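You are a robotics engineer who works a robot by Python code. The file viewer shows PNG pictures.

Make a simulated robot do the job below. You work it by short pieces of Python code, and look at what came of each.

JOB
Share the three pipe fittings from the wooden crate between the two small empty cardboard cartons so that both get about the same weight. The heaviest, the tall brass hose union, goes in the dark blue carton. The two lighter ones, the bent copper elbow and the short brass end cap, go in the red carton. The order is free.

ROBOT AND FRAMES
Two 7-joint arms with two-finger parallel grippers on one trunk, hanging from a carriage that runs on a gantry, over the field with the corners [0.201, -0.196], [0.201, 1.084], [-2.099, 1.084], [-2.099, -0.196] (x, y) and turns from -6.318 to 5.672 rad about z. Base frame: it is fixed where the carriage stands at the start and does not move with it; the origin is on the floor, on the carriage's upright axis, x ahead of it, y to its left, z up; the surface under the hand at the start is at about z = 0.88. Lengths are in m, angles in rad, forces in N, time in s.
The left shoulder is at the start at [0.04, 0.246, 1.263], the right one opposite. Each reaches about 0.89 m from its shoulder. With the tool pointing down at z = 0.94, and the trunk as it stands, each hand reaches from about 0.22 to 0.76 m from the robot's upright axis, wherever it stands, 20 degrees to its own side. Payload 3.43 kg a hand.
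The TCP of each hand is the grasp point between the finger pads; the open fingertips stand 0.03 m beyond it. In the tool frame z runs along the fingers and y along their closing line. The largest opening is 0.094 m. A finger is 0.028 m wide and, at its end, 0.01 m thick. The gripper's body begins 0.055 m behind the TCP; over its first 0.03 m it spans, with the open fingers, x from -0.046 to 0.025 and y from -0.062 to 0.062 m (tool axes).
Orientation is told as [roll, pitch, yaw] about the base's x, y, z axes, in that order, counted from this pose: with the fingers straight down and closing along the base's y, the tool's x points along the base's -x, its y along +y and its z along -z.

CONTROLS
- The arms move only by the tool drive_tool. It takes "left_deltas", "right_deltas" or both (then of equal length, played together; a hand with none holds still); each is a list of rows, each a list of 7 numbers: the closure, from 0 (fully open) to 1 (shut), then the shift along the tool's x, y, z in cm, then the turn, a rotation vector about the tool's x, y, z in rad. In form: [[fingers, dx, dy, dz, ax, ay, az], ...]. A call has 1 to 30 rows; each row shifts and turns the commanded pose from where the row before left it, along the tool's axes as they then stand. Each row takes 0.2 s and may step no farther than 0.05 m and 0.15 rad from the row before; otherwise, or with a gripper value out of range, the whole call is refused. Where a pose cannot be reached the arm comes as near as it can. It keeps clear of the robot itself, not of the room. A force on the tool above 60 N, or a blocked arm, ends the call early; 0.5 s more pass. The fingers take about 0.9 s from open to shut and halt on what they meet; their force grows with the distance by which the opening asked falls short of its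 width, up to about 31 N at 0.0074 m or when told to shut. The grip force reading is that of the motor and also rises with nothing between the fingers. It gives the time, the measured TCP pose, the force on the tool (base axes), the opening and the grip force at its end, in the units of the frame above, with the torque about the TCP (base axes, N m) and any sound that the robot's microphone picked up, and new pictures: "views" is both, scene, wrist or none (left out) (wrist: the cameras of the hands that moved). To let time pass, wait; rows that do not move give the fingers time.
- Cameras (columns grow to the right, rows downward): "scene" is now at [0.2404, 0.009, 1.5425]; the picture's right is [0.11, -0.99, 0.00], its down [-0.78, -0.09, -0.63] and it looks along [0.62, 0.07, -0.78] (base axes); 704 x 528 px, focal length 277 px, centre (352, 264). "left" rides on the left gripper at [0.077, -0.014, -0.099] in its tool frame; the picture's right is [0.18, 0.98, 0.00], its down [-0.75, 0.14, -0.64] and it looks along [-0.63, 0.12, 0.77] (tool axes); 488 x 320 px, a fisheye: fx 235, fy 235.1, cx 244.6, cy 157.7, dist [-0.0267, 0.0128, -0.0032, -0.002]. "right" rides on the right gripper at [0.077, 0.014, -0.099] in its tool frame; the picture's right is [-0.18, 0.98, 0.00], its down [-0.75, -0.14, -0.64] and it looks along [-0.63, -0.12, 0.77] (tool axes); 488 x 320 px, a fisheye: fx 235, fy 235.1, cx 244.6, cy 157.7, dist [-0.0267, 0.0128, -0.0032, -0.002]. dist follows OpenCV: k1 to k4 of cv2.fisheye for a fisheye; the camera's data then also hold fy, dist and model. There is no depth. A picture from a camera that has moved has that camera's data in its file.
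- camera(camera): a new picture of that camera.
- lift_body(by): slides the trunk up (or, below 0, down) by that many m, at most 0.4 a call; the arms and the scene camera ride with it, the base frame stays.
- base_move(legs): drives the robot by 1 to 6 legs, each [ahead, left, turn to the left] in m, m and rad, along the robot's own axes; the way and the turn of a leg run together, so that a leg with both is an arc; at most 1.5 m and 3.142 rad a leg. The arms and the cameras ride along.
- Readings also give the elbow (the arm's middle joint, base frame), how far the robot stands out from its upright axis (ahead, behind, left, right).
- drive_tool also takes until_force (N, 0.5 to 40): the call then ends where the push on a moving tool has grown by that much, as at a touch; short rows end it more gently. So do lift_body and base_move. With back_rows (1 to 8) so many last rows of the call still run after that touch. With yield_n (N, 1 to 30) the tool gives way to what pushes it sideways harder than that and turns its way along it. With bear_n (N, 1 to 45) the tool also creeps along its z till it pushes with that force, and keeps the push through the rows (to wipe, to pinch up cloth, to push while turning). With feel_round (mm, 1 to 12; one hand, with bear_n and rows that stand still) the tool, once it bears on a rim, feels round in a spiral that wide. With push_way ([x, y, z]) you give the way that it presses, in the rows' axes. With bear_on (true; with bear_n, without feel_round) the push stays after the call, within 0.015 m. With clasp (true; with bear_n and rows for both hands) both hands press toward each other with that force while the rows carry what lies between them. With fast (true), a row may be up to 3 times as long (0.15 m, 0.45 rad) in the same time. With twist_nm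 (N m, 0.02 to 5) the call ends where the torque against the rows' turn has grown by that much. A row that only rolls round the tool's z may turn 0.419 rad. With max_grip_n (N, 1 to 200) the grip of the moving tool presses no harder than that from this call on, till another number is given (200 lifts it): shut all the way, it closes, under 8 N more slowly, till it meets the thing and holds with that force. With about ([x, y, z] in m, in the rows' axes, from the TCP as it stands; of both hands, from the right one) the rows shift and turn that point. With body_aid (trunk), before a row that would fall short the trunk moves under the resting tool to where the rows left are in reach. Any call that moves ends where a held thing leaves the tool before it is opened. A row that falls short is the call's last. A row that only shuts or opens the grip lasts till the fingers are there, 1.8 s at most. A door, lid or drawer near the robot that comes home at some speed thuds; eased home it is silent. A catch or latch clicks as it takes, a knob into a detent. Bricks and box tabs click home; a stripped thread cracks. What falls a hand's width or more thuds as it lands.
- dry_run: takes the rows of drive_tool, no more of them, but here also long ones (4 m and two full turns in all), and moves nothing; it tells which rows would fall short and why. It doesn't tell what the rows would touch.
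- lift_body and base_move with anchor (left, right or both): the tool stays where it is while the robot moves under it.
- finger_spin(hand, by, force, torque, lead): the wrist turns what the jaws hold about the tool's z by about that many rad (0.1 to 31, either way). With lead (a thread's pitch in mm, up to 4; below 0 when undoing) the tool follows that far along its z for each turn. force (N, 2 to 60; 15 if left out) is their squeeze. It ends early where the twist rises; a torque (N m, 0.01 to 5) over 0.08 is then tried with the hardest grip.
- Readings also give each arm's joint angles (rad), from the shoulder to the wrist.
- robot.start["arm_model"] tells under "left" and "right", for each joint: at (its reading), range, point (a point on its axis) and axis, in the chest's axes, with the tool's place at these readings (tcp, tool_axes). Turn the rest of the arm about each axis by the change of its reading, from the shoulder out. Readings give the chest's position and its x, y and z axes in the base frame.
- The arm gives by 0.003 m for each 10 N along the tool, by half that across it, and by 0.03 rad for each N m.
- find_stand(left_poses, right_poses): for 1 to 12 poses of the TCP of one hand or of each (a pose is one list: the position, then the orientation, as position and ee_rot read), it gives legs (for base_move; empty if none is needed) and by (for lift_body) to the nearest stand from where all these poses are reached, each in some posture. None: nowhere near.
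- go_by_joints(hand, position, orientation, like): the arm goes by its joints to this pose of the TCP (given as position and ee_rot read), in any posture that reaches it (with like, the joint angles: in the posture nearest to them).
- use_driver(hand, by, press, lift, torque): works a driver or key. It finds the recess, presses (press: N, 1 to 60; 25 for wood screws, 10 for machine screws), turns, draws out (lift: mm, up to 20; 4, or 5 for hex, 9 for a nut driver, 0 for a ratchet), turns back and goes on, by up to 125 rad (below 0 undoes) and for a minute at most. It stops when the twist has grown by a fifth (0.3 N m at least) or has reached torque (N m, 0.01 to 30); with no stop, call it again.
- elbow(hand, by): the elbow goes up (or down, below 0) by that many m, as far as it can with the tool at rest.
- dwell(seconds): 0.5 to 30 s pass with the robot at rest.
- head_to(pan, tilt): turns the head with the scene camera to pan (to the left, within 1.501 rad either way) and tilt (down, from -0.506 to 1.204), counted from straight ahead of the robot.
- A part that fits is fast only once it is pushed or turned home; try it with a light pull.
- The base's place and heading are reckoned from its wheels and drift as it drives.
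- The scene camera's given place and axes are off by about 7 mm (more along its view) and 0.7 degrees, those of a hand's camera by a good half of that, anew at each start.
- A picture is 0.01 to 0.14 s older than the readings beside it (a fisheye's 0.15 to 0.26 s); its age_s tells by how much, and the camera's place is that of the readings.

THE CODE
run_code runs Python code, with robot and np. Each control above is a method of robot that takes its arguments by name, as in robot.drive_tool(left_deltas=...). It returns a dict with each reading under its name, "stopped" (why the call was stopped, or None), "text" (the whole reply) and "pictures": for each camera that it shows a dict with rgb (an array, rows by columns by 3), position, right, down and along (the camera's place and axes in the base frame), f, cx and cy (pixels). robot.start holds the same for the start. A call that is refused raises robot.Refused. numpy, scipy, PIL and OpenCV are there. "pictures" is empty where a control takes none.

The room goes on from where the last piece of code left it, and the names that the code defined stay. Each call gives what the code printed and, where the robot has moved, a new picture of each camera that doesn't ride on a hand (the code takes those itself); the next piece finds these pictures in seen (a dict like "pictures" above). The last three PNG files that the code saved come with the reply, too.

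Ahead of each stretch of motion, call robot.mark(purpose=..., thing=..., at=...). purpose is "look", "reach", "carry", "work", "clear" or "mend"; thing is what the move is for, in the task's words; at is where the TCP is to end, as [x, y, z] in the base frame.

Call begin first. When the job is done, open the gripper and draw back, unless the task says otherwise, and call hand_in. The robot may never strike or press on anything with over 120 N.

Request:
begin()

```text
The code runs in /workdir/runs/start0.
clock: 0.0
left_position: [0.5438, 0.162, 1.217]
left_ee_rot: [-0.001, -0.001, 0.001]
left_contact_force: [-0.2, 0.4, -0.3]
left_moment: [0.0, 0.02, -0.01]
left_width: 0.0941
left_grip_force: 0.1
left_joint angles: [2.292, 0.326, -2.101, 1.393, -1.459, 0.709, 2.492]
left_elbow: [0.2949, 0.3286, 1.4663]
right_position: [0.5642, -0.3039, 1.2215]
right_ee_rot: [0.0, -0.001, 0.001]
right_contact_force: [0.2, 0.4, -0.5]
right_moment: [0.0, -0.02, -0.01]
right_width: 0.0941
right_grip_force: 0.0
right_joint angles: [2.299, -0.304, 2.187, 1.286, 1.461, 0.754, -2.375]
right_elbow: [0.301, -0.1695, 1.4696]
trunk travel left (down, up): [-0.736, 0.045]
robot x, y, heading: [-0.0016, -0.0024, 0.001]
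stands out: [0.619, 0.094, 0.412, 0.407]
chest position: [-0.0005, 0.0001, 1.2637]
chest axes: [[1.0, 0.0, 0.0], [0.0, 1.0, 0.0], [0.0, 0.0, 1.0]]
head pan, tilt: [0.11, 0.894]
at 0 s; pictures: scene
```

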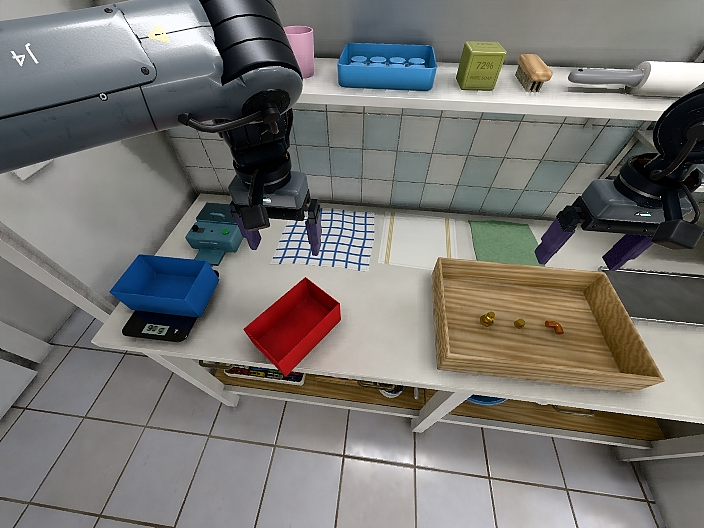

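```python
from PIL import Image
import cv2
print(robot.start.keys())
print(robot.start['arm_model'])
S=robot.start['pictures']['scene']
print({k:v for k,v in S.items() if k!='rgb'})
def crop(p,box,s,name):
    im=Image.fromarray(p['rgb']).crop(box); im=im.resize((int(im.width*s),int(im.height*s)),Image.LANCZOS); im.save(name)
crop(S,(420,240,680,410),4,'a.png')
crop(S,(90,190,360,390),4,'b.png')
R=robot.camera(camera='right')['pictures']['right']
L=robot.camera(camera='left')['pictures']['left']
print({k:v for k,v in R.items() if k!='rgb'})
Image.fromarray(np.vstack([R['rgb'],L['rgb']])).resize((976,1280),Image.LANCZOS).save('c.png')
```

```text
dict_keys(['stopped', 'text', 'clock', 'left_position', 'left_ee_rot', 'left_contact_force', 'left_moment', 'left_width', 'left_grip_force', 'left_joint angles', 'left_elbow', 'right_position', 'right_ee_rot', 'right_contact_force', 'right_moment', 'right_width', 'right_grip_force', 'right_joint angles', 'right_elbow', 'trunk travel left (down, up)', 'robot x, y, heading', 'stands out', 'chest position', 'chest axes', 'head pan, tilt', 'pictures', 'arm_model'])
{'left': {'at': [2.29179, 0.32568, -2.10068, 1.3933, -1.45997, 0.70808, 2.49233], 'range': [[-1.15192, 2.96706], [-0.40143, 2.56563], [-2.56563, 2.56563], [0.03491, 2.51327], [-1.46608, 1.46608], [-2.00713, 2.00713], [-3.00197, 3.00197]], 'point': [[0.04, 0.1732, 0.0], [0.04, 0.2462, 0.0], [0.1123, 0.2787, 0.0636], [0.298, 0.329, 0.2057], [0.5033, 0.1317, 0.2023], [0.5438, 0.1624, 0.143], [0.5438, 0.1624, 0.088]], 'axis': [[0.0, -1.0, 0.0], [-0.6601, 0.0, 0.7512], [-0.7117, -0.32, -0.6254], [0.4481, 0.4789, -0.7549], [-0.605, -0.4593, -0.6504], [-0.6046, 0.7965, -0.0002], [-0.0001, 0.0001, 1.0]], 'slides': [False, False, False, False, False, False, False], 'tcp': [0.5438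, 0.1624, -0.047], 'tool_axes': [[-1.0, 0.0, -0.0001], [0.0, 1.0, -0.0001], [0.0001, -0.0001, -1.0]]}, 'right': {'at': [2.2986, -0.30439, 2.18602, 1.28648, 1.46014, 0.75328, -2.37592], 'range': [[-1.15192, 2.96706], [-0.40143, 2.56563], [-2.56563, 2.56563], [0.03491, 2.51327], [-1.46608, 1.46608], [-2.00713, 2.00713], [-3.00197, 3.00197]], 'point': [[0.04, -0.1732, 0.0], [0.04, -0.2462, 0.0], [0.1124, -0.2157, 0.0645], [0.2991, -0.169, 0.2066], [0.526, -0.3411, 0.2056], [0.5646, -0.304, 0.1486], [0.5646, -0.304, 0.0936]], 'axis': [[0.0, -1.0, 0.0], [0.6652, 0.0, -0.7467], [0.7124, 0.2997, 0.6346], [0.4141, 0.5507, -0.7248], [0.5248, 0.5062, 0.6844], [-0.6934, 0.7205, -0.0011], [0.0011, -0.0005, -1.0]], 'slides': [False, False, False, False, False, False, False], 'tcp': [0.5648, -0.3041, -0.0414], 'tool_axes': [[-1.0, -0.0005, -0.0011], [-0.0005, 1.0, -0.0005], [0.0011, -0.0005, -1.0]]}}
{'position': array([0.2404, 0.009 , 1.5425]), 'right': array([ 0.1103, -0.9939,  0.    ]), 'down': array([-0.7751, -0.0861, -0.6259]), 'along': array([ 0.6221,  0.0691, -0.7799]), 'f': 276.7, 'cx': 352.0, 'cy': 264.0, 'age_s': 0.055}
{'position': array([ 0.4874, -0.2887,  1.3223]), 'right': array([ 1.841e-01,  9.829e-01, -1.000e-04]), 'down': array([ 0.753 , -0.141 ,  0.6427]), 'along': array([ 0.6318, -0.1183, -0.7661]), 'f': 235.0, 'cx': 244.6, 'cy': 157.7, 'fy': 235.1, 'dist': array([-0.0267,  0.0128, -0.0032, -0.002 ]), 'model': 'fisheye', 'age_s': 0.166}
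at 0 s; pictures: a.png, b.png, c.png
```

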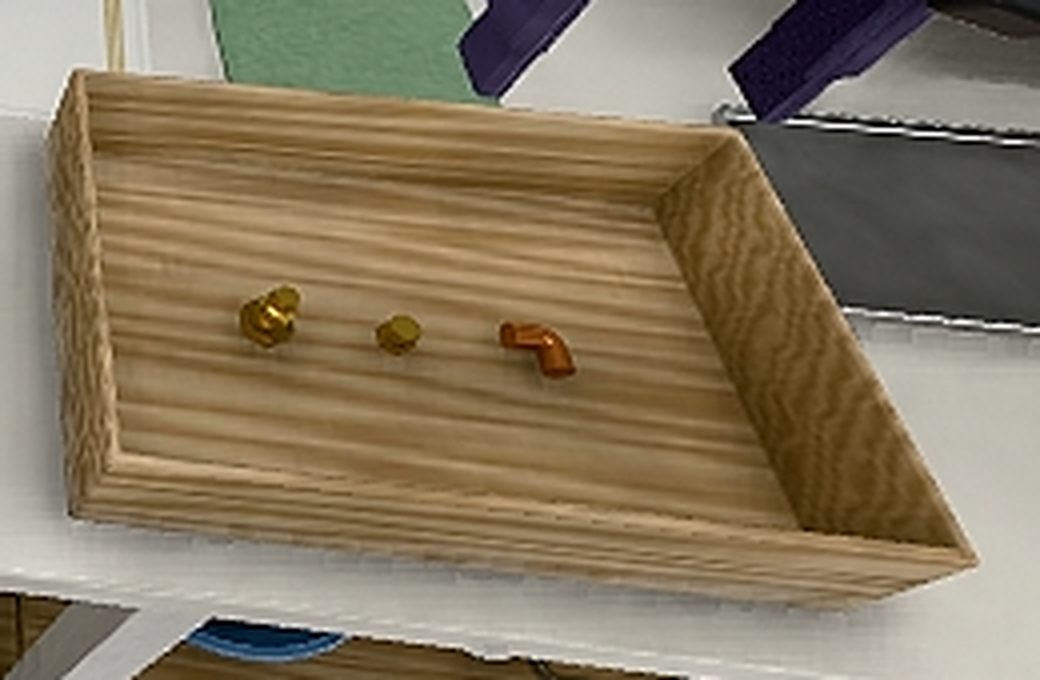

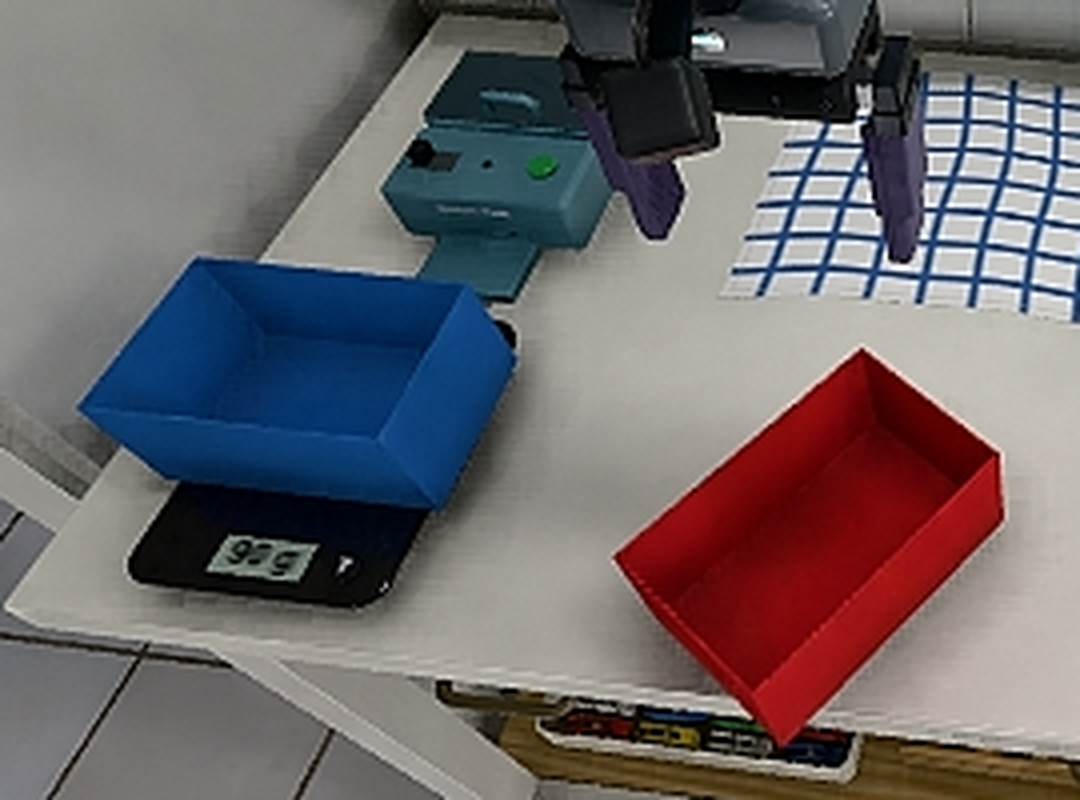

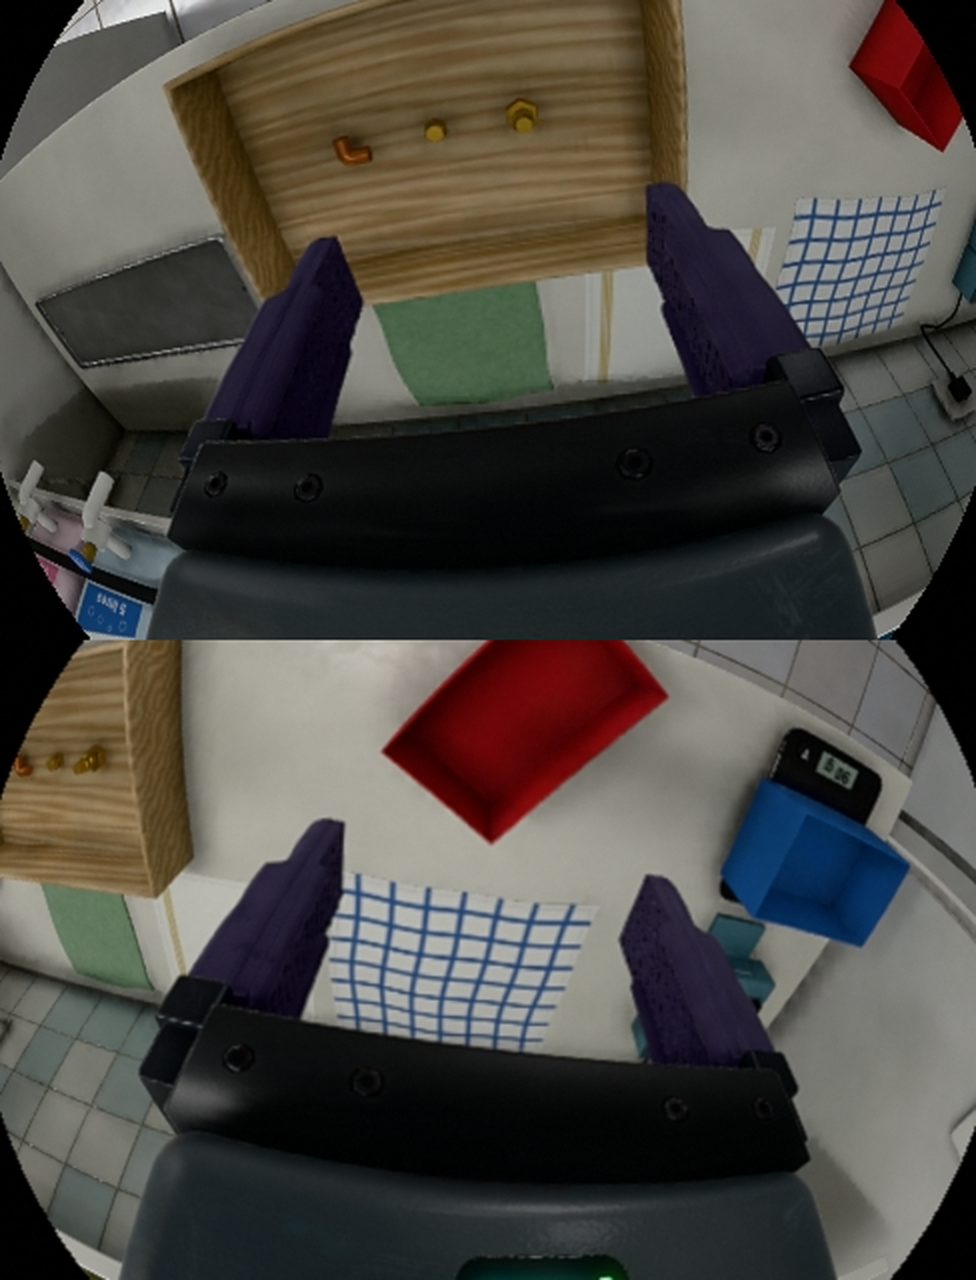

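```python
from scipy.spatial.transform import Rotation as Rot
def ray(p,u,v):
    if p.get('model')=='fisheye':
        K=np.array([[p['f'],0,p['cx']],[0,p['fy'],p['cy']],[0,0,1]])
        xd=(u-p['cx'])/p['f']; yd=(v-p['cy'])/p['fy']; td=np.hypot(xd,yd); t=td
        k=p['dist']
        for _ in range(20):
            t=td/(1+k[0]*t**2+k[1]*t**4+k[2]*t**6+k[3]*t**8)
        d=np.array([np.sin(t)*xd/max(td,1e-9),np.sin(t)*yd/max(td,1e-9),np.cos(t)])
    else:
        d=np.array([(u-p['cx'])/p['f'],(v-p['cy'])/p['f'],1.])
    w=d[0]*np.array(p['right'])+d[1]*np.array(p['down'])+d[2]*np.array(p['along'])
    return np.array(p['position']),w/np.linalg.norm(w)
def onz(p,u,v,z):
    o,d=ray(p,u,v); return o+d*(z-o[2])/d[2]
def tri(*obs):
    A=np.zeros((3,3));b=np.zeros(3);rs=[ray(*o) for o in obs]
    for o,d in rs:
        M=np.eye(3)-np.outer(d,d);A+=M;b+=M@o
    x=np.linalg.solve(A,b)
    return x.round(4),[round(float(np.linalg.norm(np.cross(x-o,d))),4) for o,d in rs]
def proj(p,X):
    d=np.array(X)-p['position']; c=np.array([d@p['right'],d@p['down'],d@p['along']])
    if p.get('model')=='fisheye':
        r=np.hypot(c[0],c[1]);t=np.arctan2(r,c[2]);k=p['dist'];td=t*(1+k[0]*t**2+k[1]*t**4+k[2]*t**6+k[3]*t**8)
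        return np.array([p['cx']+p['f']*td*c[0]/r,p['cy']+p['fy']*td*c[1]/r])
    return np.array([p['cx']+p['f']*c[0]/c[2],p['cy']+p['f']*c[1]/c[2]])
sa=lambda x,y:(S,420+x/4-.5,240+y/4-.5)
sb=lambda x,y:(S,90+x/4-.5,190+y/4-.5)
rc=lambda x,y:(R,x/2-.5,y/2-.5)
lc=lambda x,y:(L,x/2-.5,(y-640)/2-.5)
print('union top',tri(sa(286,296),rc(524,124),lc(98,752)))
print('cap top',tri(sa(404,329),rc(435,131),lc(57,760)))
print('elbow',tri(sa(547,338),rc(347,157)))
print('crate far-left top',tri(sa(78,70),lc(154,897)))
print('crate near-right top',tri(sa(977,555),rc(165,87)))
print('red far top',tri(sb(862,348),lc(492,843)))
print('red right top',tri(sb(1000,455),lc(383,750)))
print('red left top',tri(sb(614,557),lc(668,695)))
print('blue tops',tri(sb(197,258),lc(864,945)),tri(sb(465,284),lc(753,915)),tri(sb(380,440),lc(808,826)),tri(sb(79,408),lc(909,866)))
print('cloth',tri(sb(720,297),lc(598,906)))
print('table corner',tri(sb(5,608),lc(912,775)))
crop(R,(150,30,290,100),7,'a.png')
crop(S,(470,300,575,345),10,'b.png')
crop(L,(0,35,70,85),12,'c.png')
```

```text
union top (array([ 0.6073, -0.2864,  0.9112]), [0.0198, 0.0067, 0.0197])
cap top (array([ 0.6048, -0.3672,  0.9028]), [0.0114, 0.0049, 0.0083])
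elbow (array([ 0.5987, -0.4422,  0.9346]), [0.0037, 0.0037])
crate far-left top (array([ 0.7489, -0.1729,  0.9609]), [0.0048, 0.0048])
crate near-right top (array([ 0.4716, -0.5686,  0.9819]), [0.0067, 0.0067])
red far top (array([0.6344, 0.1769, 0.9757]), [0.0057, 0.0057])
red right top (array([0.5738, 0.0804, 0.9631]), [0.0057, 0.0057])
red left top (array([0.4793, 0.2766, 0.9853]), [0.0024, 0.0024])
blue tops (array([0.6266, 0.5834, 1.0197]), [0.0035, 0.0035]) (array([0.6195, 0.4019, 1.0301]), [0.002, 0.002]) (array([0.5344, 0.4356, 0.994 ]), [0.005, 0.005]) (array([0.5281, 0.6084, 0.9988]), [0.002, 0.002])
cloth (array([0.6933, 0.2941, 0.9426]), [0.0038, 0.0038])
table corner (array([0.4365, 0.6514, 0.9135]), [0.0038, 0.0038])
at 0 s; pictures: a.png, b.png, c.png
```

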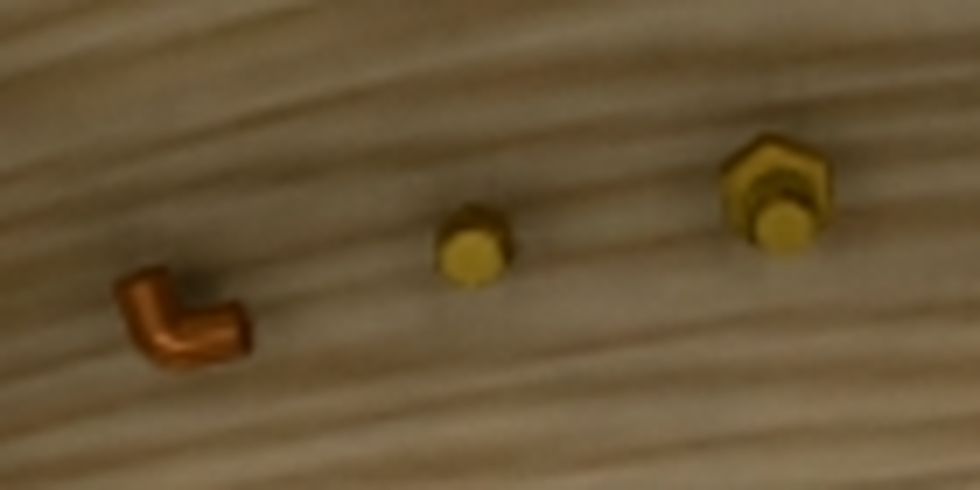

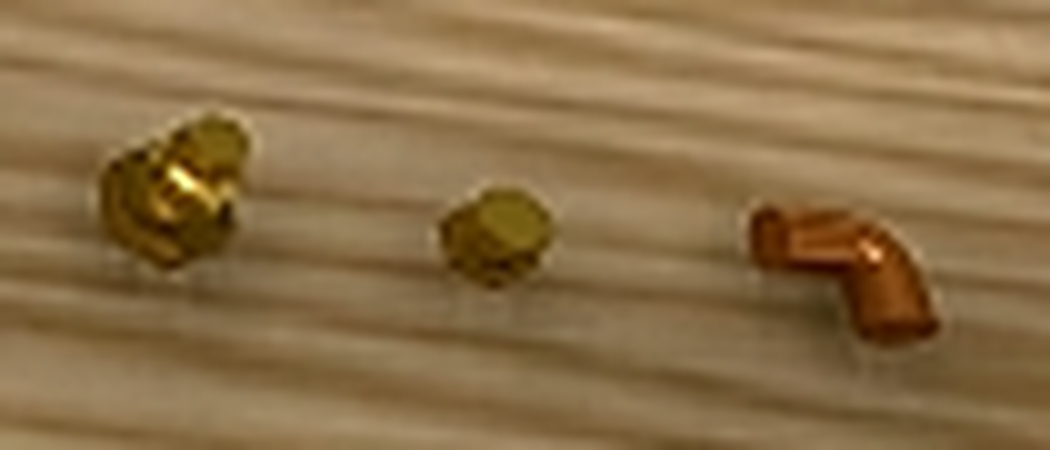

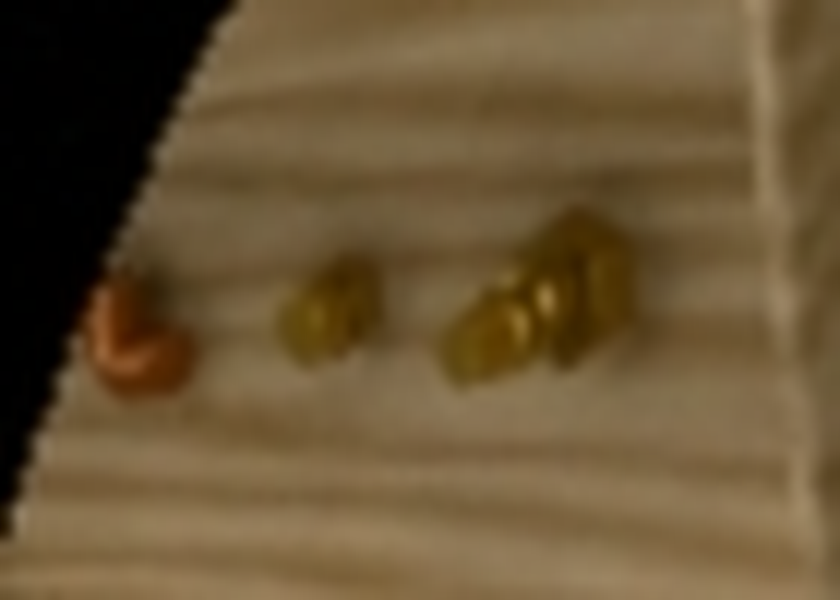

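```python
ra=lambda x,y:(R,150+x/7-.5,30+y/7-.5)
s2=lambda x,y:(S,470+x/10-.5,300+y/10-.5)
l2=lambda x,y:(L,x/12-.5,35+y/12-.5)
for n,o in {'union top':(ra(783,228),s2(212,143),l2(470,352)),'cap top':(ra(472,257),s2(513,217),l2(303,330)),'elbow bend':(ra(170,340),s2(868,245),l2(115,360))}.items():
    print(n,tri(*o),tri(o[0],o[1]),tri(o[0],o[2]),tri(o[1],o[2]))
crop(L,(170,0,488,170),3.3,'a.png')
crop(R,(0,0,488,200),2.3,'b.png')
crop(S,(0,0,704,528),1.7,'c.png')
```

```text
union top (array([ 0.6047, -0.2858,  0.9343]), [0.0038, 0.0074, 0.005]) (array([ 0.5979, -0.2837,  0.9532]), [0.0024, 0.0024]) (array([ 0.605 , -0.2822,  0.9315]), [0.0018, 0.0018]) (array([ 0.6112, -0.2988,  0.9197]), [0.0041, 0.0041])
cap top (array([ 0.604 , -0.3654,  0.9135]), [0.0044, 0.0081, 0.0048]) (array([ 0.5953, -0.3586,  0.9377]), [0.0032, 0.0032]) (array([ 0.6041, -0.3616,  0.911 ]), [0.0016, 0.0016]) (array([ 0.6106, -0.3814,  0.8984]), [0.0042, 0.0042])
elbow bend (array([ 0.609 , -0.4546,  0.9063]), [0.0052, 0.009, 0.0052]) (array([ 0.5981, -0.4404,  0.9367]), [0.0044, 0.0044]) (array([ 0.6087, -0.45  ,  0.9043]), [0.0022, 0.0022]) (array([ 0.6153, -0.4729,  0.892 ]), [0.005, 0.005])
at 0 s; pictures: a.png, b.png, c.png
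```

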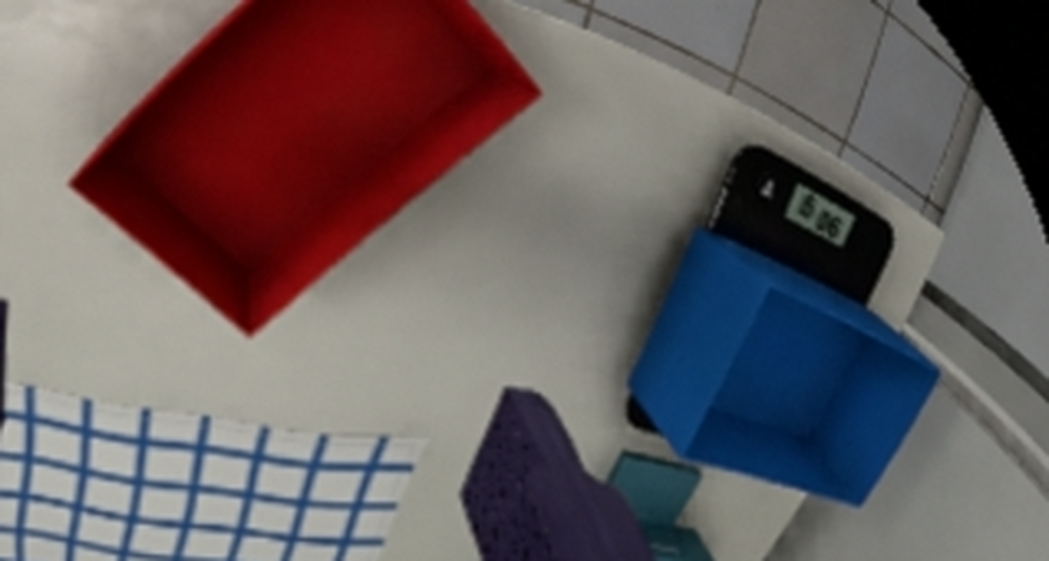

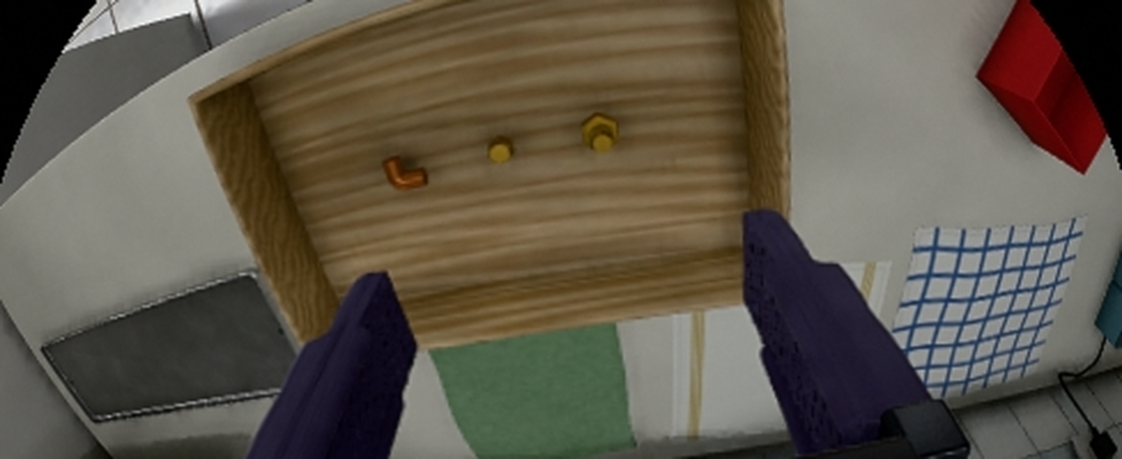

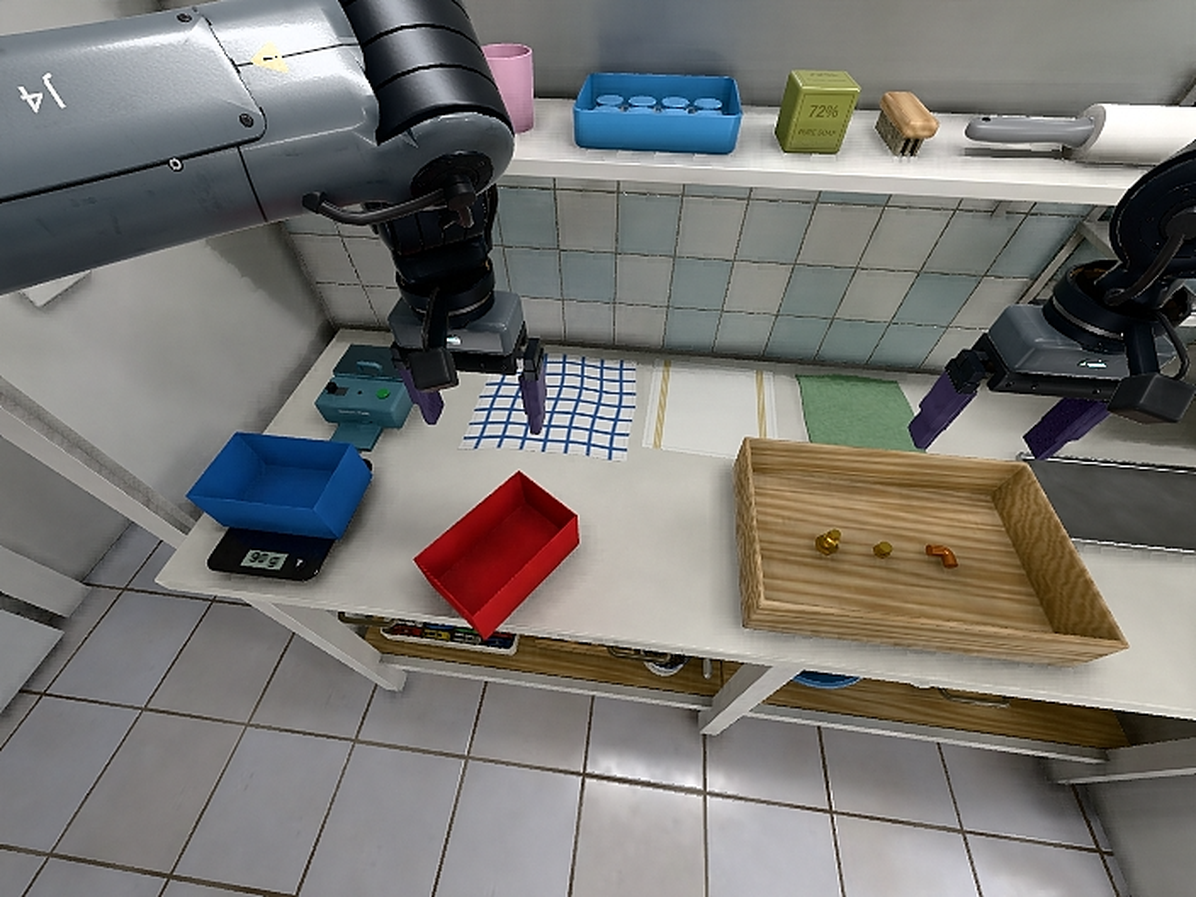

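```python
from scipy.optimize import least_squares
l3=lambda x,y:(L,170+x/3.3-.5,y/3.3-.5)
r3=lambda x,y:(R,x/2.3-.5,y/2.3-.5)
s3=lambda x,y:(S,x/1.7-.5,y/1.7-.5)
OBS={'union top':(ra(783,228),s2(212,143),l2(470,352)),'cap top':(ra(472,257),s2(513,217),l2(303,330)),'elbow bend':(ra(170,340),s2(868,245),l2(115,360)),
'red far top':(sb(862,348),l3(250,337),r3(1085,173)),
'red right top':(sb(1000,455),l3(70,184),r3(1033,100)),
'T red right bot':(sb(1003,518),r3(977,76)),
'red left top':(sb(614,557),l3(541,93)),
'blue FR top':(sb(465,284),l3(690,456)),'blue FL top':(sb(197,258),l3(862,505)),'blue NL top':(sb(79,408),l3(938,372)),'blue NR top':(sb(380,440),l3(770,288)),
'blue NR bot':(sb(437,509),l3(700,230)),'blue FR bot':(sb(516,357),l3(630,385)),
'T cloth NL':(sb(720,297),l3(428,440),r3(1087,215)),'T cloth NR':(s3(626,461),r3(915,229)),
'T corner':(sb(5,608),l3(942,232)),
'crate FL top':(sa(78,70),lc(154,897)),'crate NR top':(sa(977,555),r3(189,99)),
'T crate FL bot':(sa(47,135),lc(192,858)),
}
cams=[S,L,R]
def adj(p,x):
    q=dict(p);Rm=Rot.from_rotvec(x[3:6]).as_matrix()
    q['position']=p['position']+x[:3]
    for k in('right','down','along'):q[k]=Rm@p[k]
    return q
names=list(OBS)
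def res(x):
    cs=[adj(c,x[6*i:6*i+6]) for i,c in enumerate(cams)];r=[]
    for j,n in enumerate(names):
        X=x[19+3*j:22+3*j]
        for p,u,v in OBS[n]:
            i=[k for k,c in enumerate(cams) if c is p][0]
            r+=list((proj(cs[i],X)-[u,v])/0.6)
        if n.startswith('T '): r.append((X[2]-x[18])/0.001)
    r+=list(x[0:3]/0.007)+list(x[3:6]/0.009)+list(x[6:9]/0.003)+list(x[9:12]/0.005)+list(x[12:15]/0.003)+list(x[15:18]/0.005)+[(x[18]-0.88)/0.004]
    return np.array(r)
x0=np.r_[np.zeros(18),0.88,np.concatenate([tri(*OBS[n])[0] for n in names])]
sol=least_squares(res,x0,loss='soft_l1');print(sol.cost,sol.x[:18].reshape(3,6).round(4),sol.x[18])
PT={n:sol.x[19+3*j:22+3*j] for j,n in enumerate(names)}
for n in names:print(n,PT[n].round(4))
print(np.abs(res(sol.x)).round(1))
S_,L_,R_=[adj(c,sol.x[6*i:6*i+6]) for i,c in enumerate(cams)]
```

```text
9.556937017950888 [[ 0.0002  0.0081 -0.003   0.0009  0.0068  0.0043]
 [ 0.0002  0.0007  0.0007  0.0028 -0.0014  0.0034]
 [-0.0003 -0.002  -0.0014 -0.0051  0.0002 -0.0038]] 0.8822068672193037
union top [ 0.6079 -0.2865  0.9242]
cap top [ 0.607  -0.3675  0.9034]
elbow bend [ 0.612  -0.4577  0.8967]
red far top [0.6353 0.1837 0.9696]
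red right top [0.5703 0.0866 0.967 ]
T red right bot [0.5715 0.0878 0.8824]
red left top [0.4808 0.2895 0.9663]
blue FR top [0.6312 0.4304 1.0057]
blue FL top [0.6397 0.621  0.9935]
blue NL top [0.5296 0.6339 0.982 ]
blue NR top [0.5287 0.4439 0.986 ]
blue NR bot [0.5273 0.4464 0.901 ]
blue FR bot [0.6406 0.4381 0.9112]
T cloth NL [0.73   0.3271 0.8823]
T cloth NR [0.7379 0.0272 0.882 ]
T corner [0.4394 0.6935 0.8822]
crate FL top [ 0.7378 -0.1587  0.9704]
crate NR top [ 0.4715 -0.5726  0.9723]
T crate FL bot [ 0.7418 -0.1583  0.8823]
[0.  0.3 0.3 0.5 0.3 0.  0.  0.  0.  0.2 0.1 0.2 0.1 0.  0.3 0.3 0.2 0.4
 0.  0.1 0.  0.1 0.  0.1 0.5 0.6 0.1 0.4 0.3 0.2 0.3 0.  0.4 0.  0.1 0.7
 0.1 0.5 0.  0.4 0.6 0.3 0.4 0.1 0.2 0.1 0.2 0.2 0.4 0.2 0.4 0.8 0.8 0.7
 0.5 0.1 0.1 0.1 0.  0.  0.  0.  0.  0.3 0.  0.1 0.1 0.3 0.1 0.1 0.7 0.
 0.7 0.1 0.2 0.4 0.5 0.6 0.4 0.  0.  0.2 0.1 0.2 0.  0.  0.  0.  0.2 3.4
 0.2 1.  0.1 0.  1.2 0.4 0.1 0.8 0.5 0.1 0.2 0.2 0.6 0.3 0.7 0.1 0.7 0.5
 1.  0.  0.8 0.6]
at 0 s; pictures: none, as the robot has not moved
```

```python
print('wall',onz(S_,*s3(337,328)[1:],0.882),onz(S_,*s3(800,366)[1:],0.882))
def onx(p,u,v,x):
    o,d=ray(p,u,v); return o+d*(x-o[0])/d[0]
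xw=onz(S_,*s3(800,366)[1:],0.882)[0]
zs=onx(S_,*s3(760,108)[1:],xw);print('shelf back',zs,'front',onz(S_,*s3(760,168)[1:],zs[2]))
print('post foot',onz(S_,*s3(400,690)[1:],0), onz(S_,*s3(88,588)[1:],0),onz(S_,*s3(130,525)[1:],0))
for n,c in {'FL':(197,258),'FR':(465,284),'NR':(380,440),'NL':(79,408)}.items(): print(n,onz(S_,*sb(*c)[1:],0.988).round(3))
for n,c in {'FL':(862,505),'FR':(690,456),'NR':(770,288),'NL':(938,372)}.items(): print(n,onz(L_,*l3(*c)[1:],0.988).round(3))
for c in [(862,348),(1000,455),(752,697),(614,557)]: print('red',onz(S_,*sb(*c)[1:],0.967).round(3))
for c in [(78,70),(735,128),(977,555),(107,470)]: print('crate',onz(S_,*sa(*c)[1:],0.971).round(3))
U=[0.607,-0.286,0.925];C=[0.607,-0.367,0.922];E=[0.607,-0.452,0.922];RD=[0.526,0.188,0.92];BL=[0.585,0.537,0.94]
def up(p,h=.12):return [p[0],p[1],p[2]+h]
def fs(**k):
    try:
        r=robot.find_stand(**k);print(r['text'])
    except Exception as e: print('ERR',e)
print('A');fs(left_poses=[U+[0,0,-.8],up(U)+[0,0,-.8],BL+[0,0,0],up(BL)+[0,0,0]],right_poses=[C+[0,0,0],E+[0,0,0],RD+[0,0,.97],up(RD)+[0,0,.97]])
print('R red');fs(right_poses=[C+[0,0,0],E+[0,0,0],RD+[0,0,.97],up(RD)+[0,0,.97]])
print('L union');fs(left_poses=[U+[0,0,-.8],up(U)+[0,0,-.8]])
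print('L union+blue');fs(left_poses=[U+[0,0,-.8],up(U)+[0,0,-.8],BL+[0,0,0],up(BL)+[0,0,0]])
print('R blue');fs(right_poses=[BL+[0,0,0],up(BL)+[0,0,0]])
print('R all');fs(right_poses=[U+[0,0,0],C+[0,0,0],E+[0,0,0],RD+[0,0,.97],BL+[0,0,0],up(BL)+[0,0,0]])
```

```text
wall [1.03711053 0.70294774 0.882     ] [ 1.02453108 -0.31018759  0.882     ]
shelf back [ 1.02453108 -0.11282537  1.32534891] front [ 0.8226861  -0.09379599  1.32534891]
post foot [0.47842091 0.64370163 0.        ] [0.66012423 1.81411453 0.        ] [0.89961718 1.84914856 0.        ]
FL [0.644 0.627 0.988]
FR [0.643 0.443 0.988]
NR [0.527 0.441 0.988]
NL [0.527 0.628 0.988]
FL [0.642 0.628 0.988]
FR [0.641 0.447 0.988]
NR [0.529 0.443 0.988]
NL [0.528 0.624 0.988]
red [0.637 0.184 0.967]
red [0.569 0.086 0.967]
red [0.414 0.192 0.967]
red [0.481 0.29  0.967]
crate [ 0.738 -0.159  0.971]
crate [ 0.736 -0.572  0.971]
crate [ 0.472 -0.574  0.971]
crate [ 0.466 -0.152  0.971]
A
legs: None
by: None
R red
legs: [[0.15, 0.075, 0.0]]
by: 0.0
L union
legs: [[0.15, -0.1929, 0.0]]
by: 0.0
L union+blue
legs: [[0.2013, -0.15, 0.0]]
by: 0.0
R blue
legs: [[0.15, 0.45, 0.0]]
by: 0.0
R all
legs: [[0.075, 0.15, 0.0], [0.0, 0.0, 1.047]]
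by: 0.0
at 0 s; pictures: scene
```

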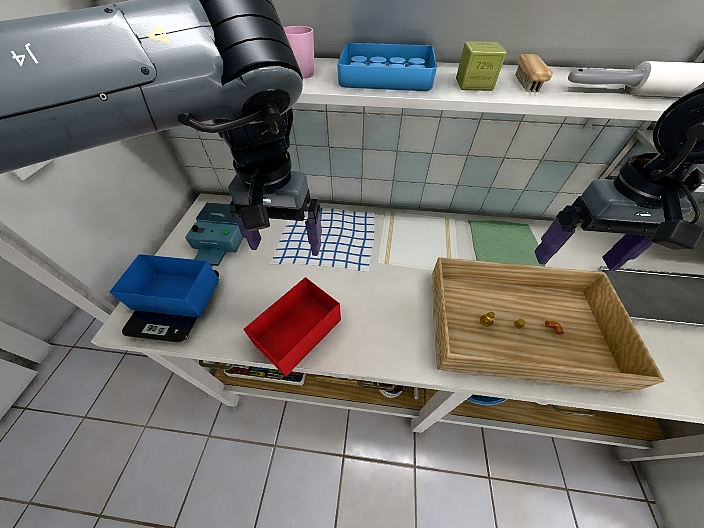

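```python
R0=np.diag([-1.,1,-1])
def RM(e): return Rot.from_euler('xyz',e).as_matrix()@R0
def rows_from(poses,p0,Rm0):
    out=[];p=np.array(p0,float);Rm=Rm0
    for q,Q,g in poses:
        d=Rm.T@(np.array(q)-p)*100; w=Rot.from_matrix(Rm.T@Q).as_rotvec()
        out.append([float(g)]+[float(v) for v in d]+[float(v) for v in w]);p=np.array(q,float);Rm=Q
    return out
st=robot.start
def emu(stand,pts):
    x,y,h=stand;Rz=Rot.from_euler('z',-h).as_matrix()
    return [(Rz@(np.array(p[:3])-[x,y,0]),RM([0,0,p[3]-h]),0.5) for p in pts]
def dry(poses):
    try:
        r=robot.dry_run(right_deltas=rows_from(poses,st['right_position'],RM(st['right_ee_rot'])));print(r['text'])
    except Exception as e: print('ERR',e)
first=emu((0,0,0),[[.607,-.286,.99,0],[.607,-.286,.921,0],[.607,-.286,1.07,0]])
dry(first)
# hex corners of the union
for c in [(770,135),(829,163),(833,218),(722,178),(728,230)]: print(onz(R_,*ra(*c)[1:],0.901).round(4))
for c in [(140,278),(170,340),(248,328)]: print('elbow',onz(R_,*ra(*c)[1:],0.896).round(4))
# post at left
for p,c in [(S_,s3(0,393)),(S_,s3(180,532)),(L_,l3(1049,400)),(L_,l3(930,290)),(L_,l3(1049,470)),(L_,l3(910,330))]:
    o,d=ray(p,*c[1:]);print(o.round(2),np.degrees(np.arctan2(d[1],d[0])).round(1),onz(p,*c[1:],0).round(2))
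for stand in [(0.1,0.0,0.5),(0.1,0.05,0.4),(0.05,0.05,0.6),(0.12,0.1,0.3)]:
    print(stand)
    dry(first+emu(stand,[[.607,-.367,1.05,.3],[.607,-.367,.921,.3],[.607,-.367,1.05,.3],[.526,.188,1.05,.97],[.526,.188,.917,.97],[.526,.188,1.05,.97],[.607,-.452,1.05,.78],[.607,-.452,.92,.78]]))
```

```text
every row is in reach
[ 0.5894 -0.2854  0.901 ]
[ 0.5994 -0.2717  0.901 ]
[ 0.6147 -0.2729  0.901 ]
[ 0.5989 -0.2995  0.901 ]
[ 0.6135 -0.3005  0.901 ]
elbow [ 0.5921 -0.4603  0.896 ]
elbow [ 0.6123 -0.4578  0.896 ]
elbow [ 0.6147 -0.4347  0.896 ]
[0.24 0.02 1.54] 67.3 [1.47 2.95 0.  ]
[0.24 0.02 1.54] 68.1 [0.89 1.65 0.  ]
[0.47 0.15 1.32] 87.3 [ 0.59  2.76 -0.  ]
[0.47 0.15 1.32] 87.9 [0.53 1.85 0.  ]
[0.47 0.15 1.32] 83.4 [0.8  3.07 0.  ]
[0.47 0.15 1.32] 83.9 [0.65 1.84 0.  ]
(0.1, 0.0, 0.5)
right hand would fall short: row 4, 5, 6, 7, 8, 9, 10, 11 (row 4: joint 5, 7 at its end (1 is at the shoulder); short by 0.193 m and 0.087 rad; another posture of the arm reaches the last pose; with body_aid the robot looks for a place from which the rows are in reach)
(0.1, 0.05, 0.4)
right hand would fall short: row 4, 5, 6, 7, 8, 9, 10, 11 (row 4: joint 5, 7 at its end (1 is at the shoulder); short by 0.186 m and 0.035 rad; another posture of the arm reaches the last pose; with body_aid the robot looks for a place from which the rows are in reach)
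(0.05, 0.05, 0.6)
right hand would fall short: row 4, 5, 6, 7, 8, 9, 10, 11 (row 4: joint 5, 7 at its end (1 is at the shoulder); short by 0.264 m and 0.14 rad; another posture of the arm reaches the last pose; with body_aid the robot looks for a place from which the rows are in reach)
(0.12, 0.1, 0.3)
right hand would fall short: row 4, 5, 6, 7, 8, 9, 10, 11 (row 4: joint 5, 7 at its end (1 is at the shoulder); short by 0.187 m and 0.0 rad; another posture of the arm reaches the last pose; with body_aid the robot looks for a place from which the rows are in reach)
at 0 s; pictures: scene
```

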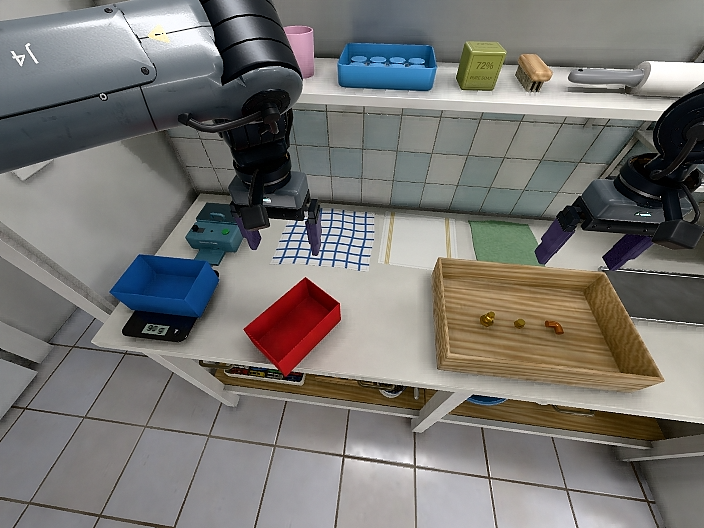

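```python
first=emu((0,0,0),[[.61,-.452,.99,.12],[.61,-.452,.921,.12],[.61,-.452,1.0,.12],[.52,-.2,1.06,.3]])
dry(first)
for stand in [(0,0,0.55),(0,0,0.65),(0,0,0.72)]:
    print(stand)
    for yc in (-0.4,0.0):
        seq=first+emu(stand,[[.526,.188,1.05,.97],[.526,.188,.917,.97],[.526,.188,1.05,.97],[.607,-.367,1.05,yc],[.607,-.367,.921,yc],[.607,-.367,1.05,yc],[.526,.188,1.05,.97],[.526,.188,.917,.97],[.526,.188,1.05,.97],[.607,-.286,1.05,-.07],[.607,-.286,.921,-.07]])
        dry(seq)
```

```text
right hand would fall short: row 4 (row 4: the arm would meet the robot's body; short by 0.081 m and 0.052 rad; another posture of the arm reaches the last pose; with body_aid the robot looks for a place from which the rows are in reach)
(0, 0, 0.55)
right hand would fall short: row 4, 5, 6, 7, 8, 11, 12, 13, 14 (row 4: the arm would meet the robot's body; short by 0.081 m and 0.052 rad; another posture of the arm reaches the last pose; with body_aid the robot looks for a place from which the rows are in reach)
right hand would fall short: row 4, 5, 6, 7, 8, 11, 12, 13, 14 (row 4: the arm would meet the robot's body; short by 0.081 m and 0.052 rad; another posture of the arm reaches the last pose; with body_aid the robot looks for a place from which the rows are in reach)
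(0, 0, 0.65)
right hand would fall short: row 4, 5, 6, 7, 8, 11, 12, 13, 14 (row 4: the arm would meet the robot's body; short by 0.081 m and 0.052 rad; another posture of the arm reaches the last pose; with body_aid the robot looks for a place from which the rows are in reach)
right hand would fall short: row 4, 5, 6, 7, 8, 11, 12, 13, 14 (row 4: the arm would meet the robot's body; short by 0.081 m and 0.052 rad; another posture of the arm reaches the last pose; with body_aid the robot looks for a place from which the rows are in reach)
(0, 0, 0.72)
right hand would fall short: row 4, 5, 6, 7, 8, 11, 12, 13, 14 (row 4: the arm would meet the robot's body; short by 0.081 m and 0.052 rad; another posture of the arm reaches the last pose; with body_aid the robot looks for a place from which the rows are in reach)
right hand would fall short: row 4, 5, 6, 7, 8, 9, 10, 11, 12, 13, 14 (row 4: the arm would meet the robot's body; short by 0.081 m and 0.052 rad; another posture of the arm reaches the last pose; with body_aid the robot looks for a place from which the rows are in reach)
at 0 s; pictures: scene
```

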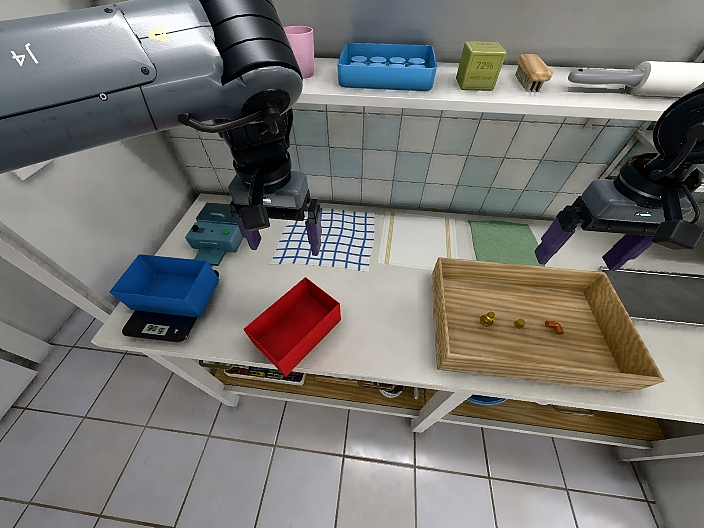

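```python
print('right wall',onz(R_,*rc(2,388)[1:],0.882),onz(R_,*rc(120,430)[1:],0.882))
print('right floor',onz(S_,*s3(1075,782)[1:],0),onz(S_,*s3(1195,770)[1:],0),onz(S_,*s3(1115,895)[1:],0))
def dryL(poses):
    try:
        r=robot.dry_run(left_deltas=rows_from(poses,st['left_position'],RM(st['left_ee_rot'])));return r['text']
    except Exception as e: return 'ERR %s'%e
for stand in [(0.1,-0.15,-0.5),(0.15,-0.15,-0.3),(0.12,-0.19,-0.35),(0.05,-0.12,-0.7),(0.18,-0.18,-0.2)]:
    print(stand)
    for yr in (0.97,-2.17):
        seq=emu(stand,[[.605,-.455,1.05,-1.45],[.605,-.455,.921,-1.45],[.605,-.455,1.05,-1.45],[.526,.188,1.05,yr],[.526,.188,.917,yr],[.526,.188,1.05,yr],[.607,-.286,1.05,-1.12],[.607,-.286,.921,-1.12],[.607,-.286,1.06,-1.12],[.62,.15,1.07,-.6],[.585,.53,1.07,0],[.585,.53,.937,0]])
        print('  ',yr,dryL(seq))
```

```text
right wall [ 0.85512965 -1.75796463  0.882     ] [ 1.02554441 -1.2522195   0.882     ]
right floor [ 4.69572087e-01 -1.23411498e+00 -2.22044605e-16] [ 0.53502323 -1.56990809  0.        ] [ 0.24588527 -1.21676406  0.        ]
(0.1, -0.15, -0.5)
   0.97 left hand would fall short: row 4, 5, 6, 7, 10, 11, 12 (row 4: joint 5, 7 at its end (1 is at the shoulder); short by 0.346 m and 1.292 rad; another posture of the arm reaches the last pose; with body_aid the robot looks for a place from which the rows are in reach)
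   -2.17 left hand would fall short: row 4, 5, 6, 7, 10, 11, 12 (row 4: joint 3, 5 at its end (1 is at the shoulder); short by 0.169 m and 0.192 rad; another posture of the arm reaches the last pose; with body_aid the robot looks for a place from which the rows are in reach)
(0.15, -0.15, -0.3)
   0.97 left hand would fall short: row 1, 2, 3, 4, 5, 6, 7, 10, 11, 12 (row 1: joint 2 at its end (1 is at the shoulder); short by 0.021 m and 0.07 rad; another posture of the arm reaches the last pose; with body_aid the robot looks for a place from which the rows are in reach)
   -2.17 left hand would fall short: row 1, 2, 3, 4, 5, 6, 7, 10, 11, 12 (row 1: joint 2 at its end (1 is at the shoulder); short by 0.021 m and 0.07 rad; another posture of the arm reaches the last pose; with body_aid the robot looks for a place from which the rows are in reach)
(0.12, -0.19, -0.35)
   0.97 left hand would fall short: row 4, 5, 6, 7, 10, 11, 12 (row 4: joint 5, 7 at its end (1 is at the shoulder); short by 0.328 m and 1.222 rad; another posture of the arm reaches the last pose; with body_aid the robot looks for a place from which the rows are in reach)
   -2.17 left hand would fall short: row 4, 5, 6, 7, 10, 11, 12 (row 4: joint 3, 5 at its end (1 is at the shoulder); short by 0.141 m and 0.14 rad; another posture of the arm reaches the last pose; with body_aid the robot looks for a place from which the rows are in reach)
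(0.05, -0.12, -0.7)
   0.97 left hand would fall short: row 4, 5, 6, 7, 10, 11, 12 (row 4: joint 5, 7 at its end (1 is at the shoulder); short by 0.33 m and 1.239 rad; another posture of the arm reaches the last pose; with body_aid the robot looks for a place from which the rows are in reach)
   -2.17 left hand would fall short: row 4, 5, 6, 7, 10, 11, 12 (row 4: joint 3, 5 at its end (1 is at the shoulder); short by 0.229 m and 0.262 rad; another posture of the arm reaches the last pose; with body_aid the robot looks for a place from which the rows are in reach)
(0.18, -0.18, -0.2)
   0.97 left hand would fall short: row 1, 2, 3, 4, 5, 6, 7, 11, 12 (row 1: joint 2, 5 at its end (1 is at the shoulder); short by 0.013 m and 0.035 rad; another posture of the arm reaches the last pose; with body_aid the robot looks for a place from which the rows are in reach)
   -2.17 left hand would fall short: row 1, 2, 3, 4, 5, 6, 7, 11, 12 (row 1: joint 2, 5 at its end (1 is at the shoulder); short by 0.013 m and 0.035 rad; another posture of the arm reaches the last pose; with body_aid the robot looks for a place from which the rows are in reach)
at 0 s; pictures: scene
```

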